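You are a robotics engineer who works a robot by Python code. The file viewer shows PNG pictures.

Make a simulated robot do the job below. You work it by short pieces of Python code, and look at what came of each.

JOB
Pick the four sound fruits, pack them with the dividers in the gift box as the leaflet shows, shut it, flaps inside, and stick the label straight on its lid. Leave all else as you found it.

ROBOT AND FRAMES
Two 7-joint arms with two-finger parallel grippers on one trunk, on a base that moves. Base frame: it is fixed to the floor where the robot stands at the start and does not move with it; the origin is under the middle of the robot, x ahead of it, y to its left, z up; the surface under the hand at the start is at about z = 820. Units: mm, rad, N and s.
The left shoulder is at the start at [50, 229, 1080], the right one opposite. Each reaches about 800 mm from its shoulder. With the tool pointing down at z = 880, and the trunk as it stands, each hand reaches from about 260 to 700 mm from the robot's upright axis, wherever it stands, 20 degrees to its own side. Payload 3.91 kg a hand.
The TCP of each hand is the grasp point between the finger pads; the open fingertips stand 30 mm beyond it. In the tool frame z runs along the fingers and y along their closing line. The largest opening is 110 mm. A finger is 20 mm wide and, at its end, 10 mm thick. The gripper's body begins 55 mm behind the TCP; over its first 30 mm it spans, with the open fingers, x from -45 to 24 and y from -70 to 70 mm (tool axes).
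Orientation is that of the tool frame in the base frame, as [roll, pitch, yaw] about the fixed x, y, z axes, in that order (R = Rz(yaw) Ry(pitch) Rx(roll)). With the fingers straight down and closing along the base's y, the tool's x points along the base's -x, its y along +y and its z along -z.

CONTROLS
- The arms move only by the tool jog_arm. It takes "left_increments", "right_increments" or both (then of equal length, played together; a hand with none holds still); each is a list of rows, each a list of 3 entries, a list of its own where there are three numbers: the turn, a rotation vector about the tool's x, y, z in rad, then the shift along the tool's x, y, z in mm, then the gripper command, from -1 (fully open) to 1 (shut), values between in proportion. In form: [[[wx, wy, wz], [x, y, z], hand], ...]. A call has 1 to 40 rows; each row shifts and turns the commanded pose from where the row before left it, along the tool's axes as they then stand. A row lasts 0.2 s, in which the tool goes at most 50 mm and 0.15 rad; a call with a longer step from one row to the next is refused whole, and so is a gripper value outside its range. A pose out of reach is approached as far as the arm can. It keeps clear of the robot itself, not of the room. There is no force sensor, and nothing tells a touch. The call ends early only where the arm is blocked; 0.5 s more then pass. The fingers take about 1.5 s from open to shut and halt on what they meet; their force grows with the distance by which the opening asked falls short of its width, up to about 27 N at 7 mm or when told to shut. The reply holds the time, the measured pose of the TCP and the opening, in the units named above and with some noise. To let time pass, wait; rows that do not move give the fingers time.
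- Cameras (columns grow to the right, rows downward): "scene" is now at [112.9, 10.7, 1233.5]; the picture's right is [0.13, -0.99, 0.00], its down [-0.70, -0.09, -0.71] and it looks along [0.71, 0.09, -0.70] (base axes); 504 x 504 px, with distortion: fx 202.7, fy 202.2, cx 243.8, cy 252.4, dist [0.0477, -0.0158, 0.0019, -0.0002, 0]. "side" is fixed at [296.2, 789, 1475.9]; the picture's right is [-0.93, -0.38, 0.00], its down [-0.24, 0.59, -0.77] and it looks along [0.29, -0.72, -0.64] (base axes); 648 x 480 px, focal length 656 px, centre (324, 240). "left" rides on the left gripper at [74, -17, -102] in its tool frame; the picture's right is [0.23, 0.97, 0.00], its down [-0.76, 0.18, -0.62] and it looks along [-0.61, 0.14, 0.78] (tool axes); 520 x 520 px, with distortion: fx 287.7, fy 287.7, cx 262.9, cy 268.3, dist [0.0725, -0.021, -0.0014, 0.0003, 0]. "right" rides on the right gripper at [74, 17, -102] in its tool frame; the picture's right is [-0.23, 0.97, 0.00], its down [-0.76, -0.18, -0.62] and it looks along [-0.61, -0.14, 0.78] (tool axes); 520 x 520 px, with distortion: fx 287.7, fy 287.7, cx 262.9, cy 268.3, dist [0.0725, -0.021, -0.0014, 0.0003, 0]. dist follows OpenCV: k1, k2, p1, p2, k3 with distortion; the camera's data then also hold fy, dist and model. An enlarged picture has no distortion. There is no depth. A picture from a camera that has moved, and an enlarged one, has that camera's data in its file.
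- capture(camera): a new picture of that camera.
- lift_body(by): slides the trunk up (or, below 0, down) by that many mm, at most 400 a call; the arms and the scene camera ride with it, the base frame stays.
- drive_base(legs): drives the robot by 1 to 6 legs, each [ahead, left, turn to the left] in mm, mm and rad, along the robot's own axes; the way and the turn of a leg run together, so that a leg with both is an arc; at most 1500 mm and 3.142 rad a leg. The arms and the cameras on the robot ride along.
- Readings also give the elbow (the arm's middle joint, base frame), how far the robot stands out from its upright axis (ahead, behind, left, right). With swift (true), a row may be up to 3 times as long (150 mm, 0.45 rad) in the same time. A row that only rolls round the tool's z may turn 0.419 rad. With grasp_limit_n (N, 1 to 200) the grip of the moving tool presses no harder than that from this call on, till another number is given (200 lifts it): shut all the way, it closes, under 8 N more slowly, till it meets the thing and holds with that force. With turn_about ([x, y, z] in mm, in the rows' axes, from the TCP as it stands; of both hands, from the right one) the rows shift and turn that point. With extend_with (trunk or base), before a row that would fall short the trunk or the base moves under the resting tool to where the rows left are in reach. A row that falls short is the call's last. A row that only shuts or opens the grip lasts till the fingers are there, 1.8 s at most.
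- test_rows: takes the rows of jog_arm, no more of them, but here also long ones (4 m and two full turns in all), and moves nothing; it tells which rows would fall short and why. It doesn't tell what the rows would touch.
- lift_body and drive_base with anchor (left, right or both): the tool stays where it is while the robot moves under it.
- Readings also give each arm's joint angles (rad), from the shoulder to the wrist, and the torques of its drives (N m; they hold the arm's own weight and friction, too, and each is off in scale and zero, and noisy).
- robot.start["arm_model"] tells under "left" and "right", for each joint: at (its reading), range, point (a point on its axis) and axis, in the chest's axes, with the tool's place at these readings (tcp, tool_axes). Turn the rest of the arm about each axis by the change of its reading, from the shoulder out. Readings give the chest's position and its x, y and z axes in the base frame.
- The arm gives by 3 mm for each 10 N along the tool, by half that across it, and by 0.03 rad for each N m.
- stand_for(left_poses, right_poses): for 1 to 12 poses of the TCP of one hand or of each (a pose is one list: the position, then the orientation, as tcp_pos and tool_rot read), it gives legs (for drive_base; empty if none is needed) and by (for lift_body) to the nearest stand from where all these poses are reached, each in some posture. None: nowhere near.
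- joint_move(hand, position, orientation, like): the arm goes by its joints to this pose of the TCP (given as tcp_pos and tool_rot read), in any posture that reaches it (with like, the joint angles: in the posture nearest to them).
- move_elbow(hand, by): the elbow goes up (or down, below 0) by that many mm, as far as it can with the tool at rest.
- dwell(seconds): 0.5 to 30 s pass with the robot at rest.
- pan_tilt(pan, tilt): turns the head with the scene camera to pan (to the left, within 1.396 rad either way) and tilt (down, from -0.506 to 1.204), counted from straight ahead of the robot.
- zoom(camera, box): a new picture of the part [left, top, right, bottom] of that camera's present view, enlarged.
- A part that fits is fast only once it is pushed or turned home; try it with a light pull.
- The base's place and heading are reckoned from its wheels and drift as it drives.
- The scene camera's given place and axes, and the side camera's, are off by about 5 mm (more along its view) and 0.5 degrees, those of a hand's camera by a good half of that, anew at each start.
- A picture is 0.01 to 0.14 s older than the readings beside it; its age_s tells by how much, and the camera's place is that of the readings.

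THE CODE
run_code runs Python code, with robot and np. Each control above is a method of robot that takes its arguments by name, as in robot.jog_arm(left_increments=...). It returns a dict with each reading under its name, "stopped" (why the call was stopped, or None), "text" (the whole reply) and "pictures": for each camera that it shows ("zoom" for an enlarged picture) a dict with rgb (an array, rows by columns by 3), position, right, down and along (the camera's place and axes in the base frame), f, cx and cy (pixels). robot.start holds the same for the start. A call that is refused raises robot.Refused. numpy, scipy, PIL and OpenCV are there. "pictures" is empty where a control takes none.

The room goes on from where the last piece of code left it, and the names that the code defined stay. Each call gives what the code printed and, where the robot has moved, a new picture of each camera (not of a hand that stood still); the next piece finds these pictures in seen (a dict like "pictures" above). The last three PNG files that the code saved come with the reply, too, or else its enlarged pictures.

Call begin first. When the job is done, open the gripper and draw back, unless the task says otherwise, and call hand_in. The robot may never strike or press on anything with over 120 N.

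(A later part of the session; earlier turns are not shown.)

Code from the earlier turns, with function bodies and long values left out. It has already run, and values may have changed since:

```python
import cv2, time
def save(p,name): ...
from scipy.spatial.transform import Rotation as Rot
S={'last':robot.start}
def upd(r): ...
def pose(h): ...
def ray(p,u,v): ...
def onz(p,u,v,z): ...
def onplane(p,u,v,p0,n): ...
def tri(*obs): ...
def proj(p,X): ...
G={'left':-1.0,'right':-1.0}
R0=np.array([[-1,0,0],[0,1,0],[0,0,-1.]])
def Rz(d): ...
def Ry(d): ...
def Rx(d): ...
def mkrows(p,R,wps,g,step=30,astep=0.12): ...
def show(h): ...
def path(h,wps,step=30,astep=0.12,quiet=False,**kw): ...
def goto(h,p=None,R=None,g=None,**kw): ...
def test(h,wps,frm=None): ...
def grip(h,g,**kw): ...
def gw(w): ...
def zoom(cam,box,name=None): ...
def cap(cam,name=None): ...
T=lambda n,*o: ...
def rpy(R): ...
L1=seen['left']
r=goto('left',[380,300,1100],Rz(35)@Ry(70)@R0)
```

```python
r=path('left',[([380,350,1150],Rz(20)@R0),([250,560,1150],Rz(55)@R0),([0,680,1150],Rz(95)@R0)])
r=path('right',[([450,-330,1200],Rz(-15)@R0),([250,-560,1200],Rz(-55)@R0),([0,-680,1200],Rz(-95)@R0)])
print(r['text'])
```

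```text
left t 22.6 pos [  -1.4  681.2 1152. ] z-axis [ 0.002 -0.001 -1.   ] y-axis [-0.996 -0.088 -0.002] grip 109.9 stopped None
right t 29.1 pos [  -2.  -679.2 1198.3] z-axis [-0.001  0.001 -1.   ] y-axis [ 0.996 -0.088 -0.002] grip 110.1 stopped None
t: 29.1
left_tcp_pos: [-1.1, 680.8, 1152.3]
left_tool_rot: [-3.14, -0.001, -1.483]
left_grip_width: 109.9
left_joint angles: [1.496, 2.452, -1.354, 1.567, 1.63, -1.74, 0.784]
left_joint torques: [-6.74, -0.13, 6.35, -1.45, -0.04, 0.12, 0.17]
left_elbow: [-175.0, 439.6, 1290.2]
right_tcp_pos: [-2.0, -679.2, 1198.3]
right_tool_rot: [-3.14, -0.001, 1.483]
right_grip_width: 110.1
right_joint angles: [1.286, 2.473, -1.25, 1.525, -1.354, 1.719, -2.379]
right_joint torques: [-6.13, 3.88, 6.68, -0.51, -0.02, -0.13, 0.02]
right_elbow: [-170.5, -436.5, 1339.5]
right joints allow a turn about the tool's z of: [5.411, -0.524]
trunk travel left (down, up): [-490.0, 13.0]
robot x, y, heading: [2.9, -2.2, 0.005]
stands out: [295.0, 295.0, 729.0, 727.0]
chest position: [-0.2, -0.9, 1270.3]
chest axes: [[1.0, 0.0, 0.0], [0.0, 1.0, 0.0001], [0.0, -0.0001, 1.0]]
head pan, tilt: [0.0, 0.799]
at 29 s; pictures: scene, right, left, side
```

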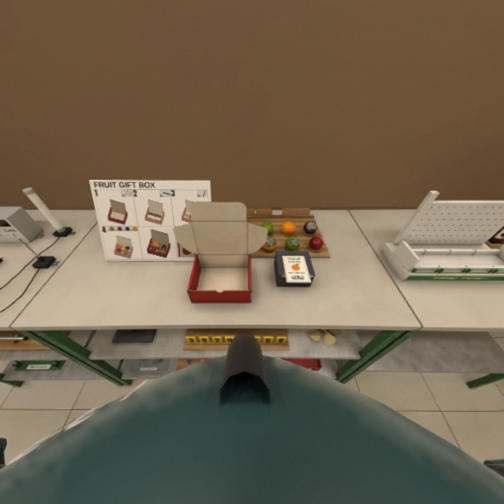

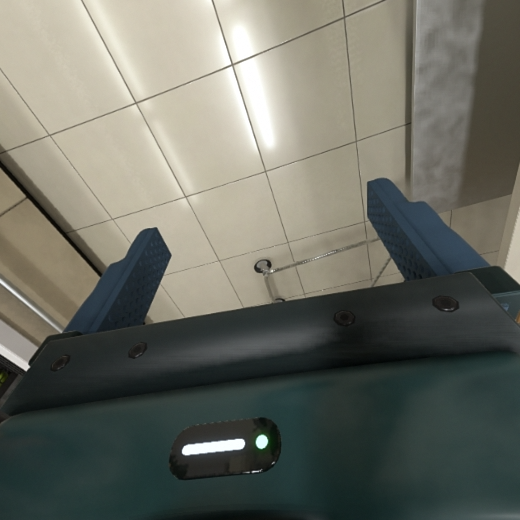

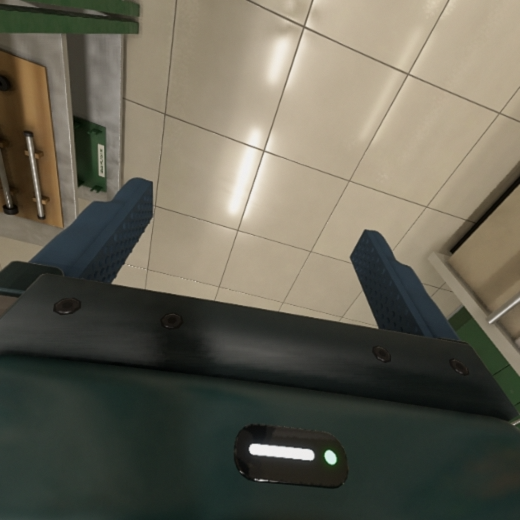

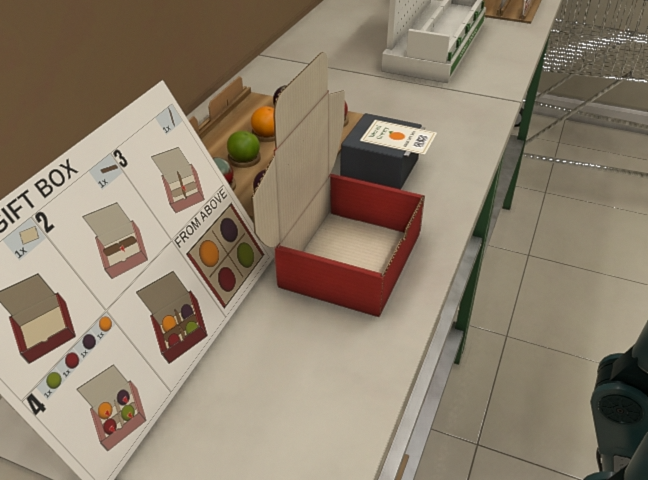

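```python
V2=dict(seen)
z1=zoom('scene',[300,310,410,420],'a.png'); z2=zoom('side',[400,180,560,380],'b.png'); z3=zoom('side',[240,40,460,330],'c.png')
```

```text
at 29 s; pictures: a.png, b.png, c.png
```

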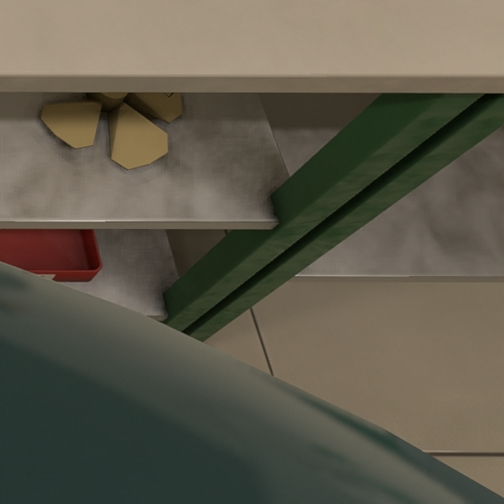

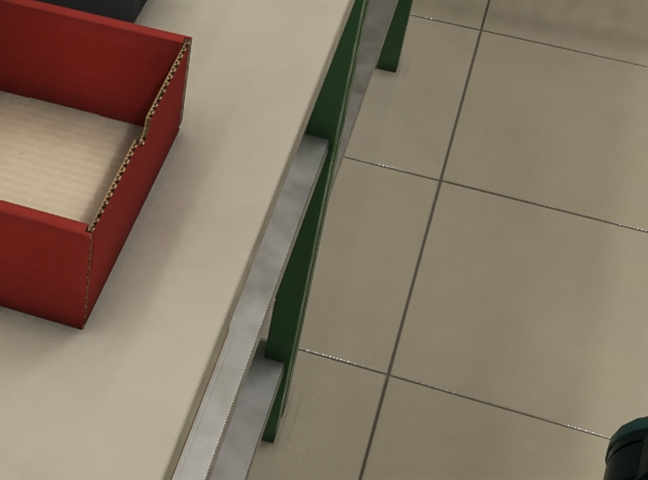

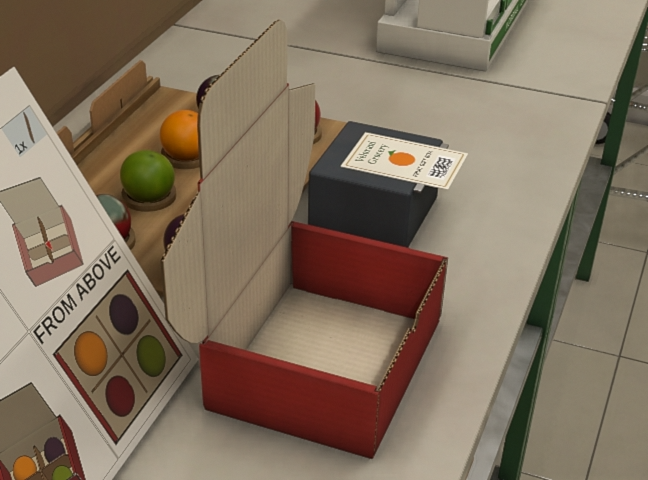

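```python
T('upper shelf',(z1,278,221),(z2,328,139))
T('lower shelf',(z1,166,317),(z2,284,363))
print('foot',onz(z2,274,442,0))
AM=robot.start['arm_model']
def fk(h,q,pts=False):
    m=AM[h]; R=np.eye(3); t=np.zeros(3); P_=[]; A_=[]
    for i in range(7):
        a=np.array(m['axis'][i]); a=a/np.linalg.norm(a); p=np.array(m['point'][i])
        P_.append(R@p+t); A_.append(R@a)
        Ri=Rot.from_rotvec(a*(q[i]-m['at'][i])).as_matrix()
        t=R@(p-Ri@p)+t; R=R@Ri
    pos=R@np.array(m['tcp'])+t; Rt=R@np.array(m['tool_axes']).T
    return (pos,Rt,np.array(P_),np.array(A_)) if pts else (pos,Rt)
for h in ('left','right'):
    q=S['last'][h+'_joint angles']; p,R=fk(h,q); print(p+S['last']['chest position'],pose(h)[0],np.abs(R-pose(h)[1]).max())
from scipy.optimize import least_squares
def ik(h,p,R,base,q0=None,tries=8,seed=0):
    # base=(x,y,heading deg,chest z)
    Rb=Rz(base[2]); pc=Rb.T@(np.array(p,float)-[base[0],base[1],base[3]]); Rc=Rb.T@R
    rg=np.array(AM[h]['range']); lo,hi=rg[:,0]+.03,rg[:,1]-.03; rs=np.random.RandomState(seed); out=[]
    for k in range(tries):
        qi=np.clip(np.array(q0 if q0 is not None else AM[h]['at']),lo+1e-3,hi-1e-3) if k==0 else rs.uniform(lo,hi)
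        def f(q):
            a,b=fk(h,q); return np.r_[(a-pc),200*Rot.from_matrix(b@Rc.T).as_rotvec(),0.05*(q-qi)]
        s=least_squares(f,qi,bounds=(lo,hi),max_nfev=60); out.append((np.linalg.norm(s.fun[:6]),s.x))
    return out
q=np.array(AM['right']['at']); 
for q4 in (0.035,0.1,0.2,0.3,0.5):
    q[3]=q4; _,_,P_,_=fk('right',q,True); print(q4,np.linalg.norm(P_[5]-P_[1]))
```

```text
upper shelf [ 408.47  -500.093  466.497] [0.814 0.814]
lower shelf [ 407.258 -501.465  132.264] [0.467 0.467]
foot [ 400.959 -498.133    0.   ]
[  -1.496  679.618 1153.151] [  -1.1  680.8 1152.3] 0.0008621636293630469
[  -1.014 -680.397 1199.82 ] [  -2.  -679.2 1198.3] 0.0015212922740630388
0.035 610.572141038706
0.1 611.2028849373924
0.2 610.9130785418884
0.3 609.0967150104415
0.5 600.906298462983
at 29 s; pictures: none, as the robot has not moved
```

```python
r=path('left',[([250,560,1150],Rz(55)@R0),([330,330,1200],Rz(20)@R0)])
r=path('right',[([200,-560,1230],Rz(-55)@R0),([300,-480,1230],Rz(-30)@R0)])
print(r['text'])
r=upd(robot.drive_base(legs=[[20,-190,0],[0,0,np.radians(78)]])); print(r['text'])
r=upd(robot.pan_tilt(pan=-0.9,tilt=0.8))
```

```text
left t 33.3 pos [ 330.4  327.5 1198.5] z-axis [-0.004  0.005 -1.   ] y-axis [-0.34   0.941  0.006] grip 109.9 stopped None
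right t 36.5 pos [ 300.6 -479.  1231.2] z-axis [ 0.006  0.006 -1.   ] y-axis [0.503 0.864 0.008] grip 110.1 stopped None
t: 36.5
left_tcp_pos: [329.6, 328.7, 1199.5]
left_tool_rot: [3.137, -0.002, -2.795]
left_grip_width: 109.9
left_joint angles: [1.545, 1.349, -1.1, 2.168, 1.829, -1.941, 1.211]
left_joint torques: [5.34, -0.85, 5.25, -2.59, -0.04, 0.09, 0.08]
left_elbow: [135.0, 528.0, 1278.0]
right_tcp_pos: [300.6, -479.0, 1231.2]
right_tool_rot: [3.134, 0.002, 2.614]
right_grip_width: 110.1
right_joint angles: [0.609, 1.918, -0.337, 1.908, -1.196, 1.744, -2.405]
right_joint torques: [3.08, 8.37, 6.29, -1.57, 0.15, 0.06, -0.05]
right_elbow: [9.1, -523.9, 1361.8]
right joints allow a turn about the tool's z of: [5.76, -0.524]
trunk travel left (down, up): [-490.0, 13.0]
robot x, y, heading: [2.9, -2.2, 0.005]
stands out: [378.0, 295.0, 594.0, 586.0]
chest position: [-0.4, -0.8, 1270.2]
chest axes: [[1.0, 0.0, 0.0001], [0.0, 1.0, 0.0], [-0.0001, 0.0, 1.0]]
head pan, tilt: [0.0, 0.799]
t: 42.0
left_tcp_pos: [-230.4, 201.1, 1199.3]
left_tool_rot: [3.141, -0.001, -1.443]
left_grip_width: 109.9
left_joint angles: [1.545, 1.351, -1.1, 2.168, 1.829, -1.941, 1.211]
left_joint torques: [5.91, -1.49, 5.44, -2.52, 0.02, 0.07, 0.14]
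left_elbow: [-467.9, 55.5, 1276.9]
right_tcp_pos: [550.6, -1.8, 1232.1]
right_tool_rot: [3.136, 0.0, -2.317]
right_grip_width: 110.1
right_joint angles: [0.613, 1.918, -0.34, 1.908, -1.194, 1.744, -2.405]
right_joint torques: [4.12, 9.07, 5.62, -1.4, 0.1, -0.1, -0.03]
right_elbow: [527.4, -299.2, 1362.1]
trunk travel left (down, up): [-490.0, 13.0]
robot x, y, heading: [19.7, -191.1, 1.352]
stands out: [379.0, 295.0, 594.0, 586.0]
chest position: [17.3, -192.1, 1269.9]
chest axes: [[0.2166, 0.9763, 0.0], [-0.9763, 0.2166, -0.0001], [-0.0001, 0.0, 1.0]]
head pan, tilt: [0.0, 0.799]
at 44 s; pictures: scene, right, left, side
```

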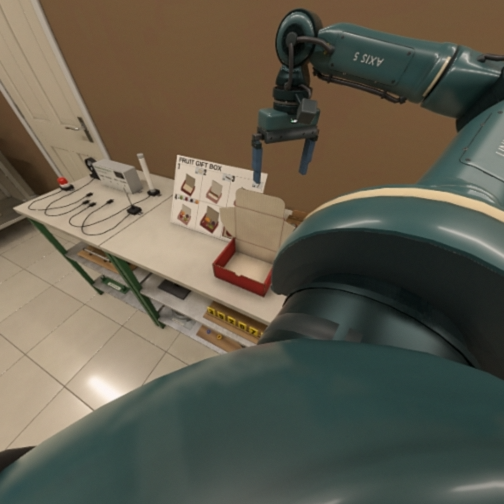

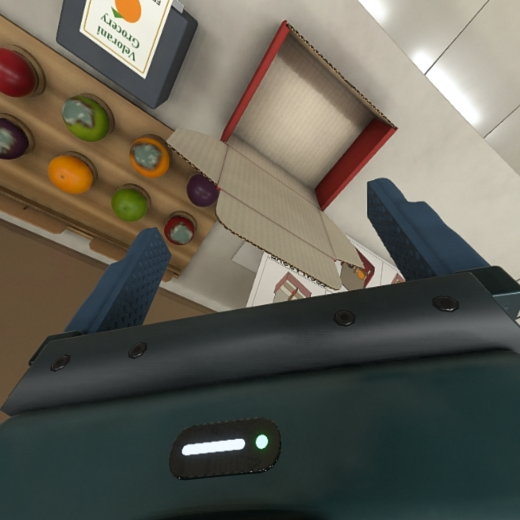

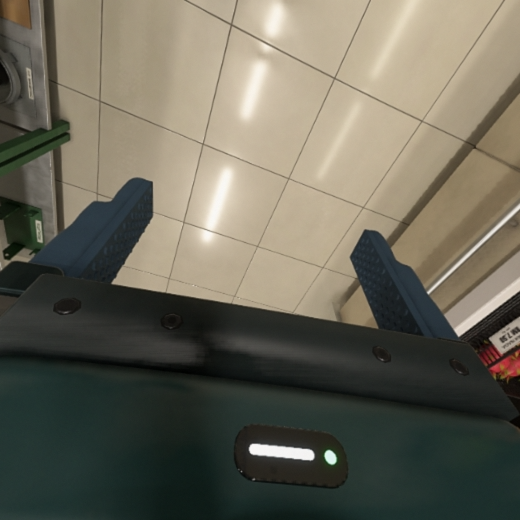

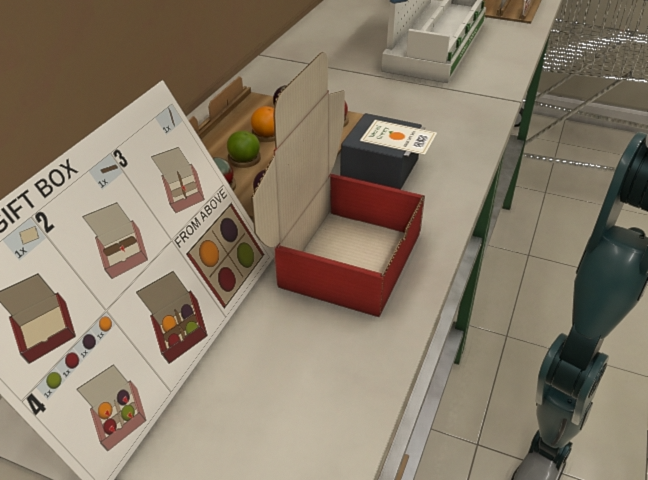

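```python
CAMP={'right':np.array([74,17,-102.]),'left':np.array([74,-17,-102.])}
def camaxes(h):
    p=robot.start['pictures'][h]; R=Rot.from_euler('xyz',robot.start[h+'_tool_rot']).as_matrix()
    return R.T@np.array([p['right'],p['down'],p['along']]).T, R.T@(np.array(p['position'])-robot.start[h+'_tcp_pos'])
print(camaxes('right'),camaxes('left'))
CAMR={h:camaxes(h)[0] for h in ('left','right')}
def lookpos(h,X,R,dist,uv=(263,170)):
    d=np.array([(uv[0]-262.9)/287.7,(uv[1]-268.3)/287.7,1]); d/=np.linalg.norm(d)
    return np.array(X,float)-R@(CAMP[h]+CAMR[h]@d*dist)
LAB=np.array([550,-175,892.])
p=lookpos('right',LAB,Rz(45)@R0,300); print(p)
r=path('right',[([520,-200,1200],None),(p,Rz(45)@R0)])
ims=[]
for i in range(6):
    r=upd(robot.dwell(seconds=0.5)); z=zoom('right',[200,110,330,240]); ims.append(z)
    g=lambda a: cv2.cvtColor(a['rgb'],cv2.COLOR_RGB2GRAY).astype(np.float32)
    print(r['right_tcp_pos'],r['right_tool_rot'],r['chest position'],z['position'],z['along'],cv2.phaseCorrelate(g(ims[0]),g(z))[0])
save(z,'a.png')
```

```text
(array([[-0.227, -0.761, -0.607],
       [ 0.974, -0.177, -0.141],
       [-0.   , -0.624,  0.782]]), array([  73.593,   16.869, -102.21 ])) (array([[ 0.228, -0.761, -0.607],
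       [ 0.974,  0.178,  0.143],
       [-0.001, -0.624,  0.782]]), array([  73.287,  -19.104, -101.862]))
[ 528.538 -188.343 1072.425]
right t 46.6 pos [ 527.1 -188.8 1071.6] z-axis [ 0.003  0.002 -1.   ] y-axis [-0.705  0.709 -0.001] grip 110.1 stopped None
[527.2, -188.7, 1071.7] [-3.141, 0.002, -2.359] [17.4, -193.0, 1266.4] [ 462.1 -228.8 1172.7] [ 0.532  0.331 -0.78 ] (0.0, 0.0)
[527.2, -188.8, 1071.7] [-3.141, 0.002, -2.359] [17.4, -193.0, 1266.4] [ 462.1 -228.8 1172.7] [ 0.532  0.331 -0.78 ] (0.050943000997733634, 0.1595255791639829)
[527.2, -188.8, 1071.7] [3.141, 0.002, -2.36] [17.4, -193.0, 1266.4] [ 462.1 -228.8 1172.7] [ 0.532  0.33  -0.78 ] (0.10596166802275775, 0.16756314270116945)
[527.2, -188.8, 1071.7] [3.141, 0.002, -2.36] [17.4, -193.0, 1266.4] [ 462.1 -228.8 1172.7] [ 0.532  0.33  -0.78 ] (0.12856961021282132, 0.1755961617822095)
[527.2, -188.8, 1071.7] [-3.141, 0.002, -2.356] [17.4, -193.0, 1266.4] [ 462.1 -228.8 1172.7] [ 0.532  0.331 -0.78 ] (0.062207784857093884, 0.1496022160456505)
[527.2, -188.8, 1071.7] [-3.141, 0.002, -2.356] [17.4, -193.0, 1266.4] [ 462.1 -228.8 1172.7] [ 0.532  0.331 -0.78 ] (0.060210749473299074, 0.127168210955233)
at 50 s; pictures: scene, right, side, a.png
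```

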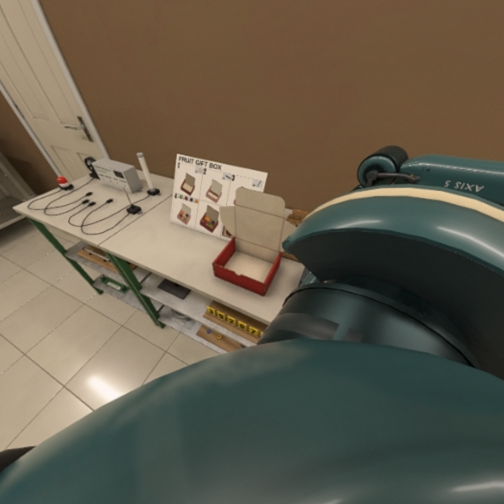

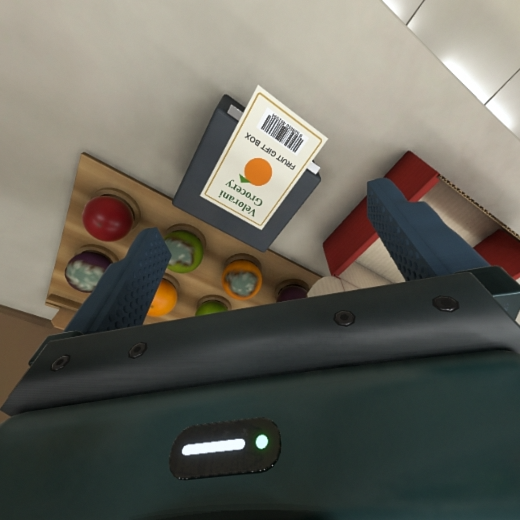

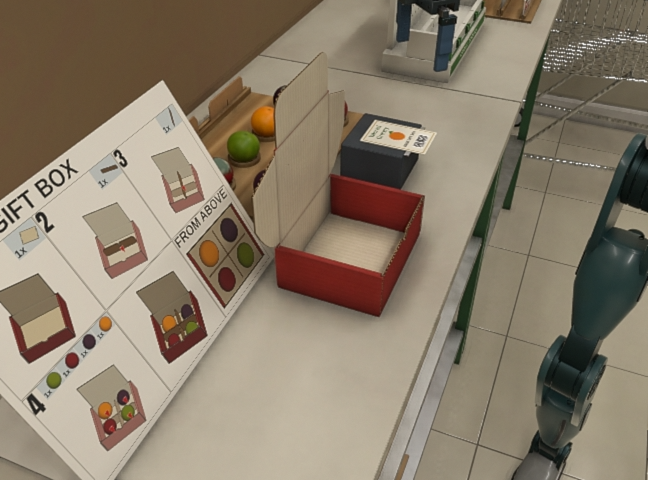

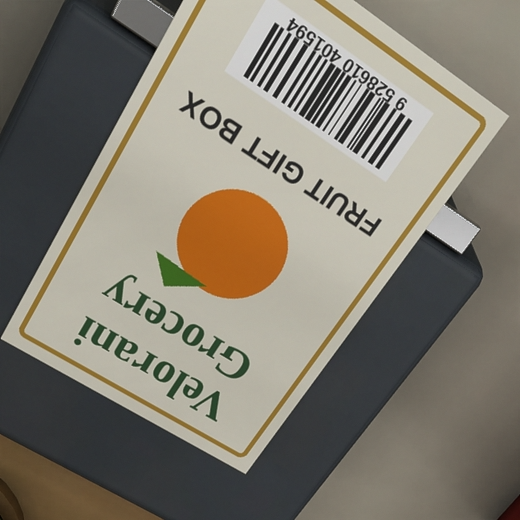

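```python
CMD={}
def sync(h): CMD[h]=pose(h)
sync('right'); sync('left')
def show(h):
    r=S['last']; p,R=pose(h); c=CMD[h]
    print(h,'t',r['t'],'pos',p,'d',np.round(p-c[0],1),'dR',np.round(np.degrees(Rot.from_matrix(R@c[1].T).as_rotvec()),2),'grip',r[h+'_grip_width'],'q',np.round(r[h+'_joint angles'],2),'stopped',r['stopped'])
def advance(c,rows):
    p,R=c
    for w,d,g in rows: p=p+R@np.array(d); R=R@Rot.from_rotvec(w).as_matrix()
    return p,R
def path(h,wps,step=30,astep=0.12,quiet=False,**kw):
    p,R=CMD[h]
    rows,g=mkrows(p,R,wps,G[h],step,astep)
    for i in range(0,len(rows),40):
        r=upd(robot.jog_arm(**{h+'_increments':rows[i:i+40]},**kw))
        G[h]=rows[i:i+40][-1][2]; CMD[h]=advance(CMD[h],rows[i:i+40])
        if r['stopped']: 
            print('STOPPED',r['text']); show(h); sync(h); break
    if not quiet: show(h)
    return r
def test(h,wps,step=4000,astep=3.0):
    p,R=CMD[h]
    rows,g=mkrows(p,R,wps,G[h],step,astep)
    r=robot.test_rows(**{h+'_increments':rows}); print(r['text']); return r
def zoomat(cam,X,half,name=None,p=None):
    p=p or cap(cam); uv=proj(p,X); H,W=p['rgb'].shape[:2]
    hx=half*W/H
    u=np.clip(uv[0],hx,W-hx); v=np.clip(uv[1],half,H-half)
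    return zoom(cam,[u-hx,v-half,u+hx,v+half],name)
CAL=[]
def calview(h,X,half):
    upd(robot.dwell(seconds=0.5)); z=zoomat(h,X,half); CAL.append(dict(z=z,r=S['last'],cmd=CMD[h],h=h)); return z
calview('right',LAB,85)
views=[(Rz(0)@R0,260,(263,170)),(Rz(-20)@Ry(20)@R0,280,(263,150)),(Rz(20)@Ry(-15)@R0,260,(263,230)),(Rz(90)@R0,270,(263,190)),(Rz(130)@Ry(10)@R0,300,(263,130)),(Rz(90)@Ry(25)@R0,300,(263,220)),(Rz(60)@Rx(15)@R0,330,(263,110))]
wps=[(lookpos('right',LAB,R,d,uv),R) for R,d,uv in views]
for w in wps: print(w[0])
test('right',wps)
```

```text
[ 538.537 -172.291 1034.768]
[ 601.831 -193.28  1049.56 ]
[ 464.853 -191.96   994.152]
[ 542.916 -205.286 1037.888]
[ 524.776 -141.808 1078.028]
[ 534.174 -168.823 1065.96 ]
[ 613.577 -189.21  1106.454]
right hand would fall short: row 3, 4, 5, 6, 7 (row 3: joint 2, 4 at its end (1 is at the shoulder); short by 28.0 mm and 0.175 rad; another posture of the arm reaches the last pose; with extend_with the robot looks for a place from which the rows are in reach)
at 50 s; pictures: scene, side, 079_zoom.png
```

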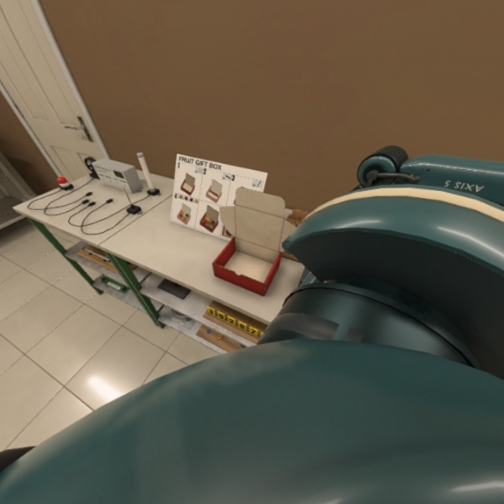

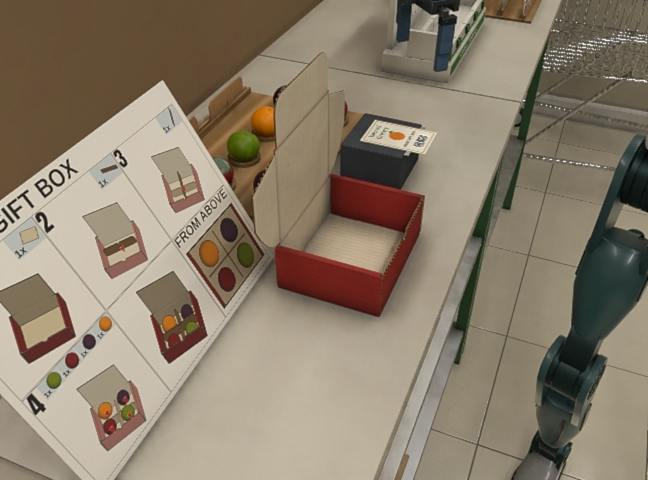

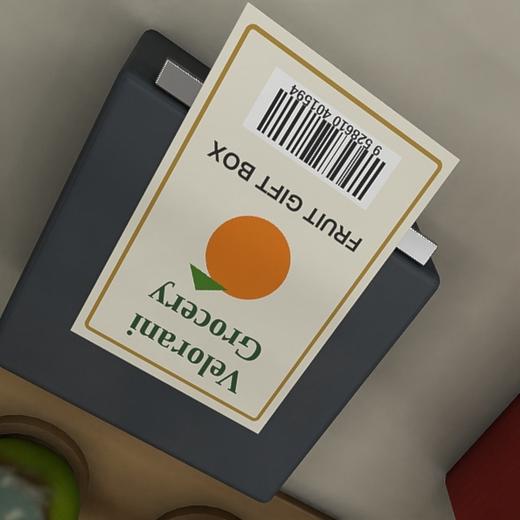

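```python
views=[(Rz(0)@R0,270,(263,150)),(Rz(-10)@Ry(15)@R0,290,(263,190)),(Rz(45)@Ry(8)@R0,230,(263,190)),(Rz(90)@R0,290,(263,200)),(Rz(120)@Ry(10)@R0,330,(263,200)),(Rz(90)@Ry(20)@R0,300,(263,235)),(Rz(60)@Rx(15)@R0,340,(263,130))]
wps=[(lookpos('right',LAB,R,d,uv),R) for R,d,uv in views]
for w in wps: print(w[0])
r=test('right',wps)
if 'every row' in r['text']:
    for i,(w,v) in enumerate(zip(wps,views)):
        r=path('right',[w])
        if r['stopped']: break
        calview('right',LAB,88*300/v[1])
    save(np.vstack([np.hstack([cv2.resize(c['z']['rgb'],(260,260)) for c in CAL[k:k+4]]) for k in (0,4)]),'a.png')
```

```text
[ 550.477 -175.078 1049.253]
[ 557.248 -167.274 1060.492]
[ 547.868 -172.16  1002.167]
[ 539.176 -221.413 1052.358]
[ 551.27  -206.523 1096.502]
[ 531.178 -198.757 1062.923]
[ 601.435 -204.699 1113.602]
right hand would fall short: row 4, 5, 6, 7 (row 4: joint 7 at its end (1 is at the shoulder); short by 44.0 mm and 0.489 rad; another posture of the arm reaches the last pose; with extend_with the robot looks for a place from which the rows are in reach)
at 50 s; pictures: scene, side
```

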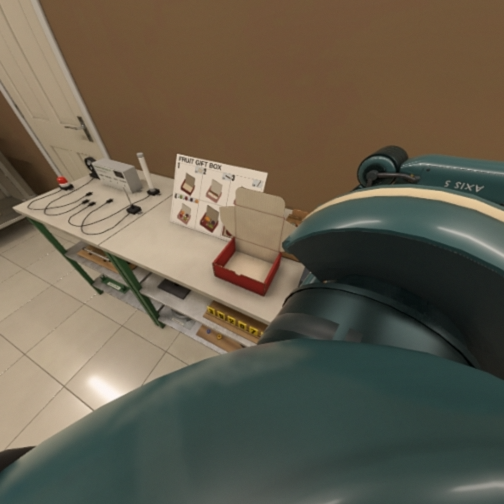

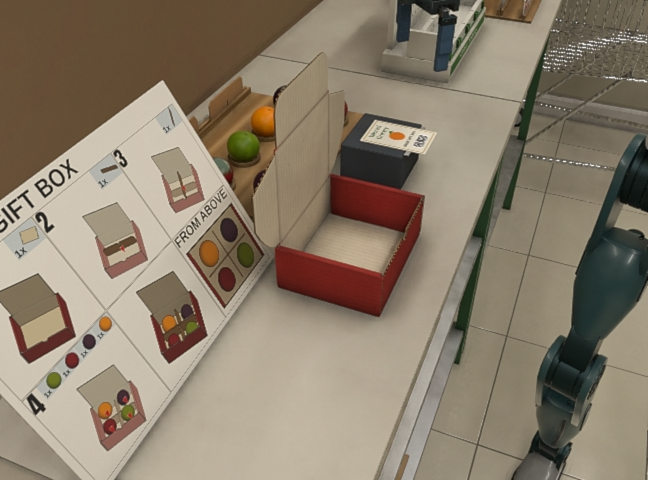

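```python
views=[(Rz(45)@Ry(8)@R0,230,(263,190)),(Rz(0)@R0,270,(263,150)),(Rz(-10)@Ry(15)@R0,290,(263,190)),(Rz(-60)@Rx(10)@R0,330,(263,130)),(Rz(-90)@R0,290,(263,150)),(Rz(-130)@Ry(10)@R0,320,(263,200)),(Rz(-180)@Ry(5)@R0,300,(263,180))]
wps=[(lookpos('right',LAB,R,d,uv),R) for R,d,uv in views]
for w in wps: print(w[0])
r=test('right',wps)
if 'every row' in r['text']:
    for i,(w,v) in enumerate(zip(wps,views)):
        r=path('right',[w])
        if r['stopped']: break
        calview('right',LAB,88*300/v[1])
    save(np.vstack([np.hstack([cv2.resize(c['z']['rgb'],(260,260)) for c in CAL[k:k+4]]) for k in (0,4)]),'a.png')
```

```text
[ 547.868 -172.16  1002.167]
[ 550.477 -175.078 1049.253]
[ 557.248 -167.274 1060.492]
[ 517.613 -196.209 1108.249]
[ 551.176 -170.031 1068.457]
[ 576.834 -164.337 1086.872]
[ 567.65  -182.743 1071.324]
right hand would fall short: row 4 (row 4: joint 2, 6 at its end (1 is at the shoulder); short by 10.0 mm and 0.14 rad; another posture of the arm reaches the last pose; with extend_with the robot looks for a place from which the rows are in reach)
at 50 s; pictures: scene, side
```

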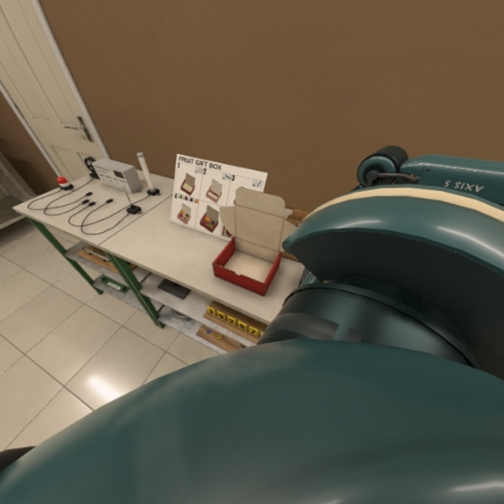

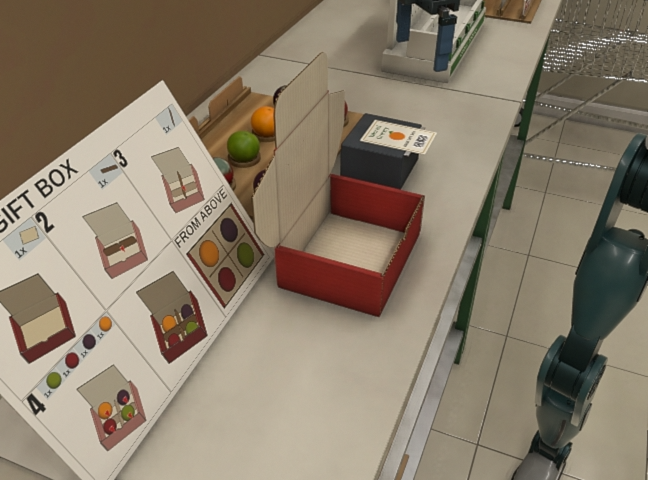

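```python
views[3]=(Rz(-55)@R0,290,(290,130))
wps=[(lookpos('right',LAB,R,d,uv),R) for R,d,uv in views]
print(wps[3][0])
r=test('right',wps)
if 'every row' in r['text']:
    for i,(w,v) in enumerate(zip(wps,views)):
        r=path('right',[w])
        if r['stopped']: break
        calview('right',LAB,88*300/v[1])
    save(np.vstack([np.hstack([cv2.resize(c['z']['rgb'],(260,260)) for c in CAL[k:k+4]]) for k in (0,4)]),'a.png')
```

```text
[ 531.593 -194.683 1071.659]
every row is in reach
right t 51.3 pos [ 548.7 -171.8 1001.7] d [ 0.8  0.4 -0.5] dR [-0.28 -0.09 -0.24] grip 110.1 q [ 1.36  2.22 -1.76  2.14 -1.59  1.34 -2.66] stopped None
right t 53.7 pos [ 552.  -174.6 1049.5] d [1.5 0.5 0.2] dR [ 0.03  0.29 -0.15] grip 110.1 q [ 1.43  2.37 -1.65  2.24 -1.6   1.37 -1.92] stopped None
right t 55.2 pos [ 558.3 -167.7 1061.1] d [ 1.1 -0.4  0.6] dR [ 0.22  0.09 -0.11] grip 110.1 q [ 1.44  2.29 -1.6   2.03 -1.3   1.5  -1.91] stopped None
right t 57.6 pos [ 534.2 -194.2 1073. ] d [2.6 0.5 1.3] dR [ 0.16  0.07 -0.1 ] grip 110.1 q [ 1.36  2.48 -1.55  2.32 -1.52  1.37 -1.  ] stopped None
right t 59.6 pos [ 554.1 -172.  1068.1] d [ 2.9 -2.  -0.4] dR [-0.11  0.32  0.01] grip 110.1 q [ 1.34  2.36 -1.53  2.23 -1.51  1.38 -0.35] stopped None
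right t 61.8 pos [ 577.7 -166.4 1087.1] d [ 0.9 -2.1  0.2] dR [0.14 0.22 0.06] grip 110.1 q [ 1.39  2.43 -1.51  2.23 -1.54  1.28  0.28] stopped None
right t 64.4 pos [ 569.5 -181.7 1071.4] d [1.9 1.  0.1] dR [ 0.09 -0.21 -0.05] grip 110.1 q [ 1.34  2.41 -1.54  2.24 -1.6   1.32  1.21] stopped None
at 65 s; pictures: scene, right, side, a.png
```

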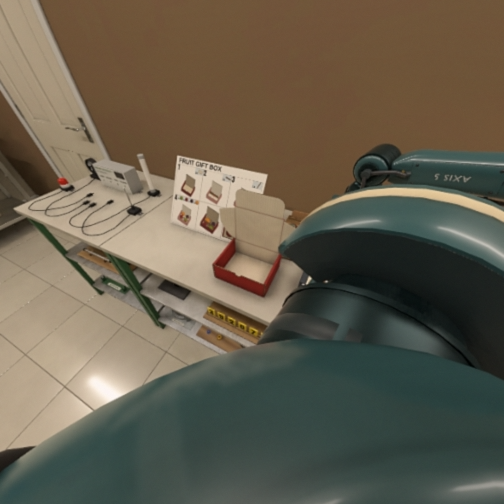

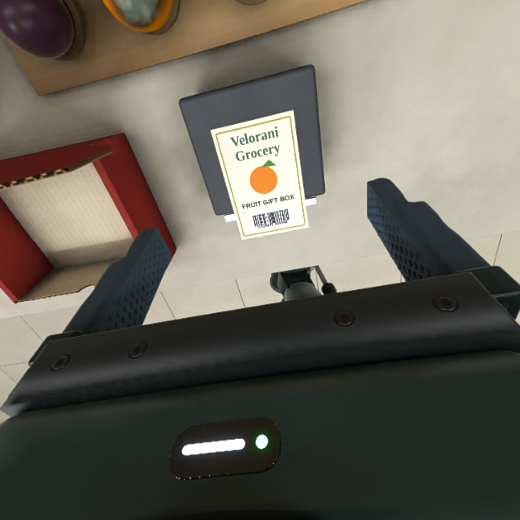

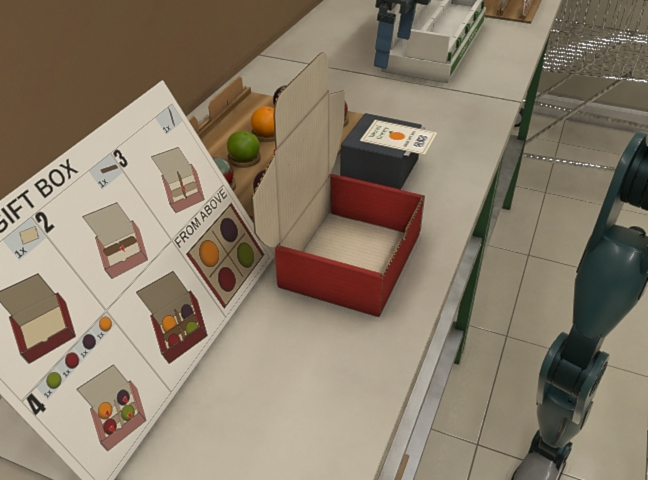

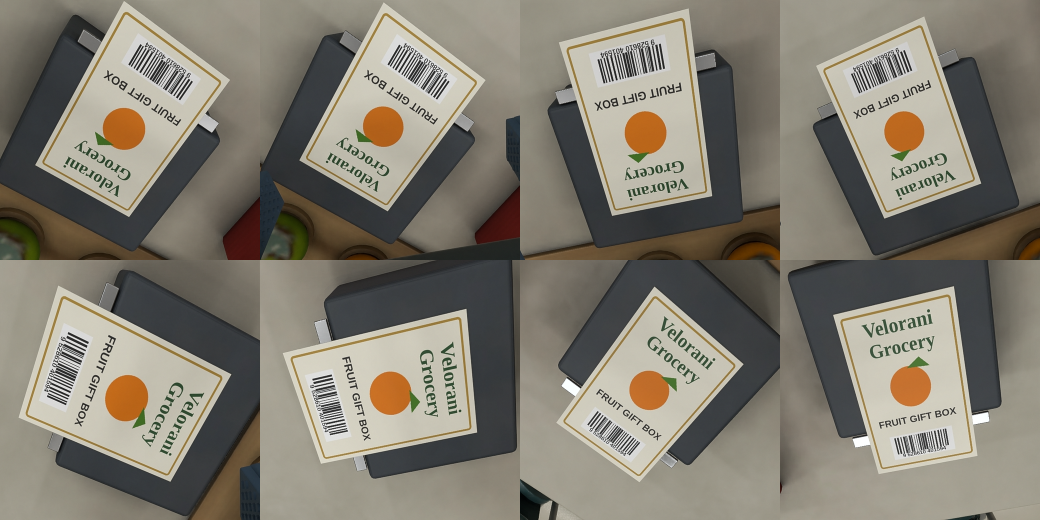

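```python
sift=cv2.SIFT_create()
gray=lambda a: cv2.cvtColor(a['rgb'],cv2.COLOR_RGB2GRAY)
C0=np.array([[249,2],[460,159],[259,434],[71,331]],np.float32) # FR, FL, BL, BR
REF=CAL[0]['z']
def labH(z):
    m=np.zeros((520,520),np.uint8); cv2.fillPoly(m,[C0.astype(np.int32)],255); m=cv2.erode(m,np.ones((7,7)))
    k0,d0=sift.detectAndCompute(gray(REF),m); k1,d1=sift.detectAndCompute(gray(z),None)
    ms=[a for a,b in cv2.BFMatcher().knnMatch(d0,d1,k=2) if a.distance<.8*b.distance]
    H,inl=cv2.findHomography(np.float32([k0[a.queryIdx].pt for a in ms]),np.float32([k1[a.trainIdx].pt for a in ms]),cv2.RANSAC,2.0)
    try:
        w=cv2.warpPerspective(gray(z),H,(520,520),flags=cv2.INTER_LINEAR|cv2.WARP_INVERSE_MAP)
        cc,H2=cv2.findTransformECC(w.astype(np.float32),gray(REF).astype(np.float32),np.eye(3,dtype=np.float32),cv2.MOTION_HOMOGRAPHY,(3,100,1e-6),m,3)
        H=H@np.linalg.inv(H2)
    except Exception as e: cc=0
    return H,inl.sum(),cc
for c in CAL:
    H,n,cc=labH(c['z']); c['uv']=cv2.perspectiveTransform(C0[None],H)[0]; print(n,round(cc,3),end='; ')
def toolpose(c,src):
    r=c['r']; h=c['h']
    if src=='read': return np.array(r[h+'_tcp_pos']),Rot.from_euler('xyz',r[h+'_tool_rot']).as_matrix()
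    if src=='cmd': return c['cmd']
    if src=='pic':
        z=c['z']; R=np.array([z['right'],z['down'],z['along']]).T@CAMR[h].T; R=Rot.from_matrix(R).as_matrix(); return np.array(z['position'])-R@CAMP[h],R
    if src=='fk':
        p,R=fk(h,r[h+'_joint angles']); b=r['robot x, y, heading']; Rb=Rz(np.degrees(b[2])); return Rb@p+CHEST,Rb@R
CHEST=np.mean([c['r']['chest position'] for c in CAL],0); print(CHEST)
def ba(cal,src,X0):
    h=cal[0]['h']; tp=[toolpose(c,src) for c in cal]
    def f(x):
        dR=Rot.from_rotvec(x[:3]/300).as_matrix(); out=[]; X=x[6:].reshape(-1,3)
        for c,(p,R) in zip(cal,tp):
            Rc=R@dR@CAMR[h]; pc=p+R@(CAMP[h]+x[3:6]); z=c['z']
            d=(X-pc)@Rc; e=d[:,:2]-d[:,2:]*(c['uv']-[z['cx'],z['cy']])/z['f']; out.append(e.ravel())
        return np.r_[np.concatenate(out),0.15*x[:3],0.1*x[3:6]]
    s=least_squares(f,np.r_[np.zeros(6),X0.ravel()]); return s
X0=np.array([[491,-213,892],[494,-135,892],[609,-139,892],[608,-214,892.]])
for src in ('pic','read','fk','cmd'):
    s=ba(CAL,src,X0); print(src,'rms',np.sqrt(np.mean(s.fun[:-6]**2)).round(2),'rot deg',np.degrees(s.x[:3]/300),'t',s.x[3:6]); print(s.x[6:].reshape(-1,3))
```

```text
357 1.0; 233 0.991; 200 0.993; 207 0.993; 214 0.998; 184 0.998; 173 0.997; 170 0.993; [  17.475 -192.75  1268.712]
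pic rms 0.38 rot deg [ 0.048  0.6   -1.387] t [  2.298   0.719 -11.653]
[[ 489.44  -216.636  892.78 ]
 [ 488.754 -139.02   892.975]
 [ 605.64  -137.643  893.422]
 [ 606.569 -215.541  893.416]]
read rms 0.64 rot deg [-0.465 -0.11  -0.527] t [ 0.453 -1.406 -3.833]
[[ 492.549 -213.357  901.047]
 [ 493.048 -140.046  900.786]
 [ 603.896 -140.417  901.027]
 [ 603.544 -214.297  900.888]]
fk rms 0.59 rot deg [-0.594 -0.329  0.507] t [ 1.329 -0.016 -2.053]
[[ 491.169 -212.972  895.735]
 [ 493.083 -138.65   895.845]
 [ 605.197 -141.125  896.829]
 [ 603.514 -215.829  896.642]]
cmd rms 0.48 rot deg [-0.574  0.212  0.173] t [ 0.027 -0.092 -6.806]
[[ 490.12  -212.88   898.678]
 [ 491.568 -138.273  898.369]
 [ 604.157 -140.157  898.876]
 [ 602.743 -215.2    899.128]]
at 65 s; pictures: none, as the robot has not moved
```

```python
RA=Rz(-90)@R0
r=path('right',[([650,-230,1130],RA)])
def drive_world(dx,dy,dth=0,**kw):
    th=S['last']['robot x, y, heading'][2]
    a=dx*np.cos(th)+dy*np.sin(th); l=-dx*np.sin(th)+dy*np.cos(th)
    r=upd(robot.drive_base(legs=[[float(a),float(l),float(np.radians(dth))]],**kw)); sync('left'); sync('right')
    print('base',r['robot x, y, heading'],'chest',r['chest position'],r['stopped']); return r
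def lift(by,**kw):
    r=upd(robot.lift_body(by=float(by),**kw)); sync('left'); sync('right'); print('chest',r['chest position'],r['stopped']); return r
drive_world(68,0)
r=lift(-130,anchor='right'); print(r['text'])
```

```text
right t 68.2 pos [ 651.2 -230.9 1131.1] d [ 1.2 -0.9  1.1] dR [0.17 0.26 0.13] grip 110.1 q [ 1.36  2.36 -1.38  1.82 -1.41  1.58 -0.74] stopped None
base [84.7, -195.8, 1.349] chest [85.5, -192.9, 1268.4] None
chest [86.1, -191.9, 1141.4] None
t: 72.3
left_tcp_pos: [-163.8, 200.4, 1069.6]
left_tool_rot: [3.141, -0.001, -1.443]
left_grip_width: 109.9
left_joint angles: [1.555, 1.353, -1.114, 2.169, 1.829, -1.936, 1.21]
left_joint torques: [5.34, -1.05, 5.16, -2.34, -0.07, 0.19, 0.06]
left_elbow: [-396.7, 53.7, 1146.9]
right_tcp_pos: [719.0, -231.6, 1131.7]
right_tool_rot: [-3.139, -0.003, 1.571]
right_grip_width: 110.1
right_joint angles: [1.204, 2.33, -0.949, 1.663, -1.271, 1.883, -0.759]
right_joint torques: [-2.73, 4.48, 5.82, -0.71, 0.01, -0.15, 0.03]
right_elbow: [509.7, -423.7, 1227.1]
trunk travel left (down, up): [-359.0, 144.0]
robot x, y, heading: [84.9, -195.8, 1.349]
stands out: [379.0, 295.0, 594.0, 698.0]
chest position: [86.1, -191.9, 1141.4]
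chest axes: [[0.2173, 0.9761, 0.0001], [-0.9761, 0.2173, 0.0], [0.0, -0.0001, 1.0]]
head pan, tilt: [-0.901, 0.799]
at 72 s; pictures: scene, right, left, side
```

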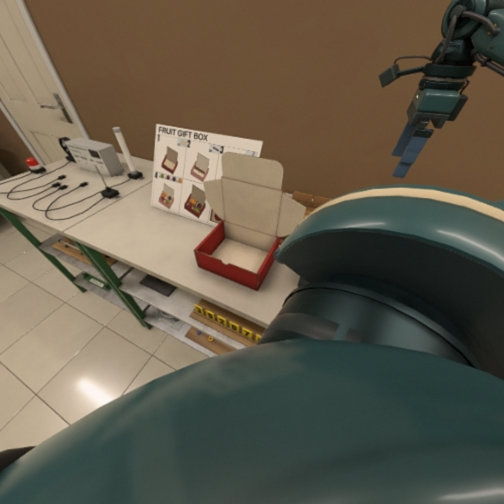

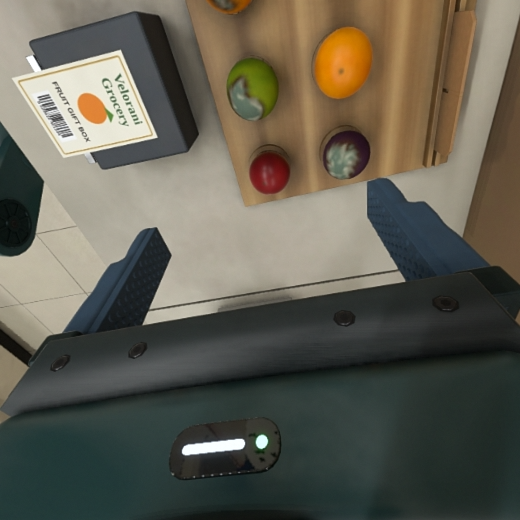

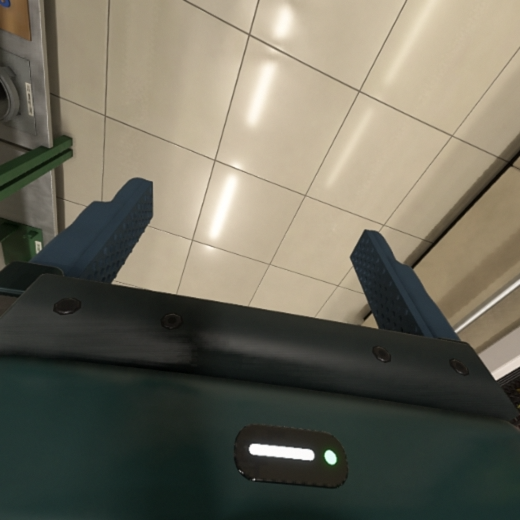

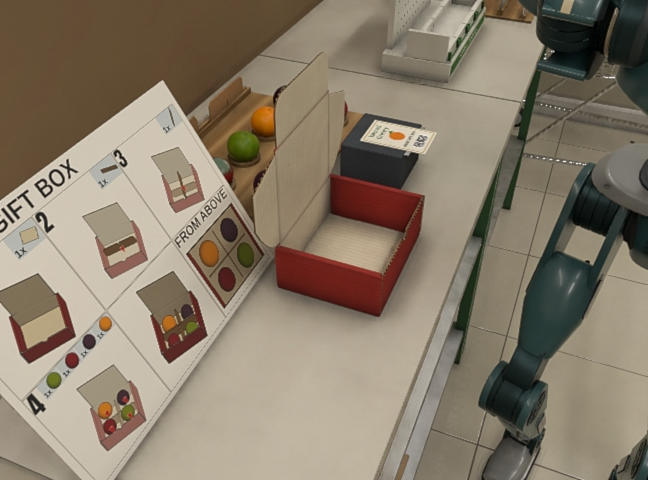

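```python
print('table back',onz(seen['right'],462,245,820),onz(seen['right'],512,45,820))
VW={}
def view(name,X,half,h='right',png=None):
    full=cap(h); z=zoomat(h,X,half,png,p=full); VW[name]=dict(z=z,full=full,r=S['last'],cmd=CMD[h],h=h); return z
DB=np.array([929,-250,855.]); DA=np.array([929,-58,855.])
R1=Rz(-20)@Ry(-10)@R0
pB=lookpos('right',DB,R1,210,(263,200)); R2=Rz(-5)@Ry(-10)@R0; pA=lookpos('right',DA+[0,-30,0],R2,210,(263,200)); print(pB,pA)
r=test('right',[([800,-230,1050],R1),(pB,R1),(pA,R2)])
if 'every row' in r['text']:
    path('right',[([800,-230,1050],R1),(pB,R1)]); view('B1',DB,110,png='a.png')
    path('right',[([860,-150,960],R2)]); view('AB',(DA+DB)/2,200,png='b.png')
```

```text
table back [ 996.119 -505.851  820.   ] [ 996.038 -236.872  820.   ]
[ 903.509 -237.371  939.355] [901.109 -82.399 939.355]
every row is in reach
right t 76.1 pos [ 903.2 -239.7  941. ] d [-0.3 -2.3  1.6] dR [-0.11  0.13 -0.23] grip 110.1 q [ 1.24  1.91 -1.49  1.   -1.48  1.31 -2.33] stopped None
right t 77.3 pos [ 858.7 -151.2  960.8] d [-1.3 -1.2  0.8] dR [-0.11 -0.25  0.02] grip 110.1 q [ 1.24  1.92 -1.36  1.31 -1.57  1.38 -2.28] stopped None
at 77 s; pictures: scene, right, side, a.png, b.png
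```

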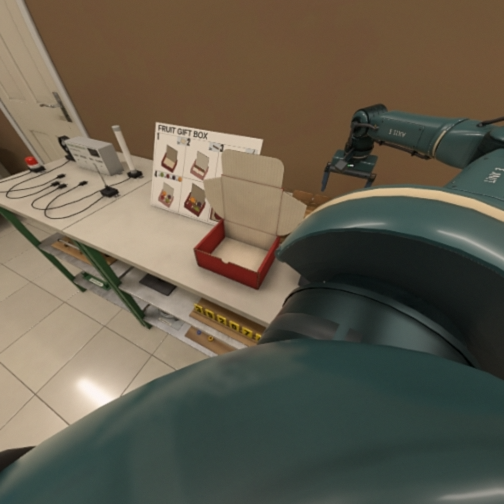

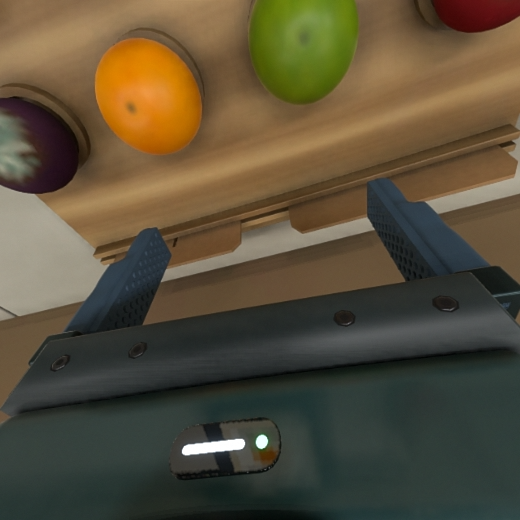

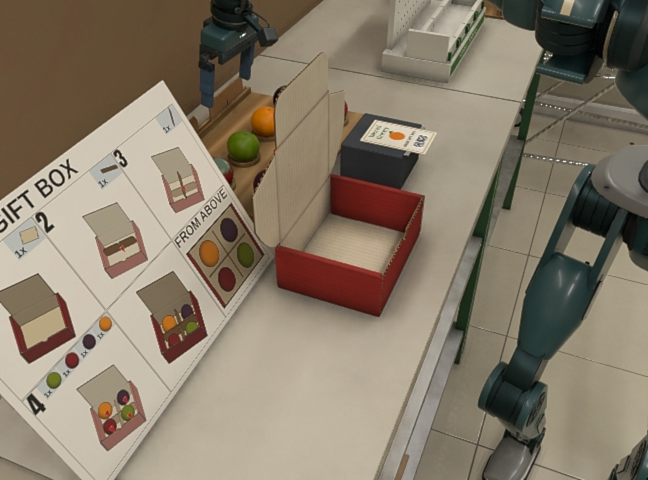

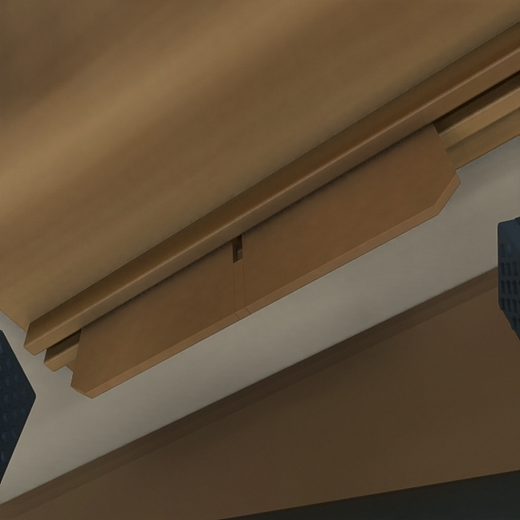

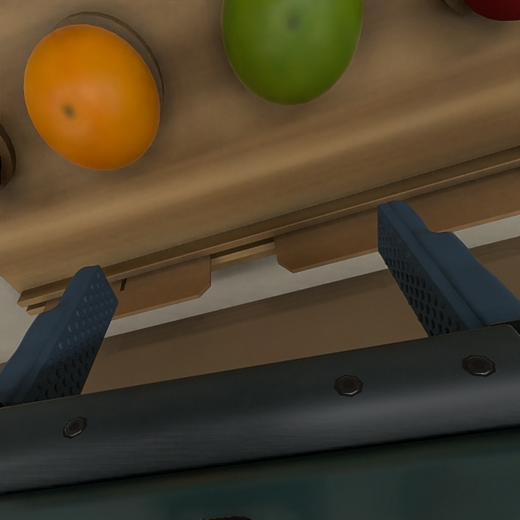

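```python
print(S['last']['right_elbow'])
pA=lookpos('right',DA+[0,-5,0],R2,220,(290,190)); print(pA)
path('right',[(pA,R2)]); view('A1',DA,120,png='a.png'); print(S['last']['right_elbow'])
R3=Ry(-12)@RA
r=test('right',[([880,-120,970],Rz(-45)@R0),([925,-90,950],R3),([925,-250,950],R3)])
if 'every row' in r['text']:
    path('right',[([880,-120,970],Rz(-45)@R0),([925,-90,950],R3)]); view('A2',DA+[0,-20,0],150,png='b.png'); print(S['last']['right_elbow'])
    path('right',[([925,-250,950],R3)]); view('B2',DB,130,png='c.png')
```

```text
[593.2, -334.2, 1168.1]
[895.551 -76.917 950.012]
right t 78.4 pos [896.  -76.5 950.2] d [0.4 0.4 0.2] dR [ 0.04  0.03 -0.13] grip 110.1 q [ 1.21  1.63 -1.24  1.   -1.66  1.44 -2.32] stopped None
[623.6, -259.6, 1138.3]
every row is in reach
right t 81.4 pos [925.3 -90.6 948.8] d [ 0.3 -0.6 -1.2] dR [ 0.34 -0.01 -0.39] grip 110.1 q [ 1.16  1.58 -1.17  0.84 -1.68  1.39 -0.95] stopped None
[627.7, -245.0, 1137.2]
right t 83.1 pos [ 925.3 -250.7  948.6] d [ 0.3 -0.7 -1.4] dR [ 0.34 -0.12 -0.1 ] grip 110.1 q [ 1.18  1.9  -1.48  0.89 -1.36  1.23 -1.22] stopped None
at 83 s; pictures: scene, right, side, a.png, b.png, c.png
```

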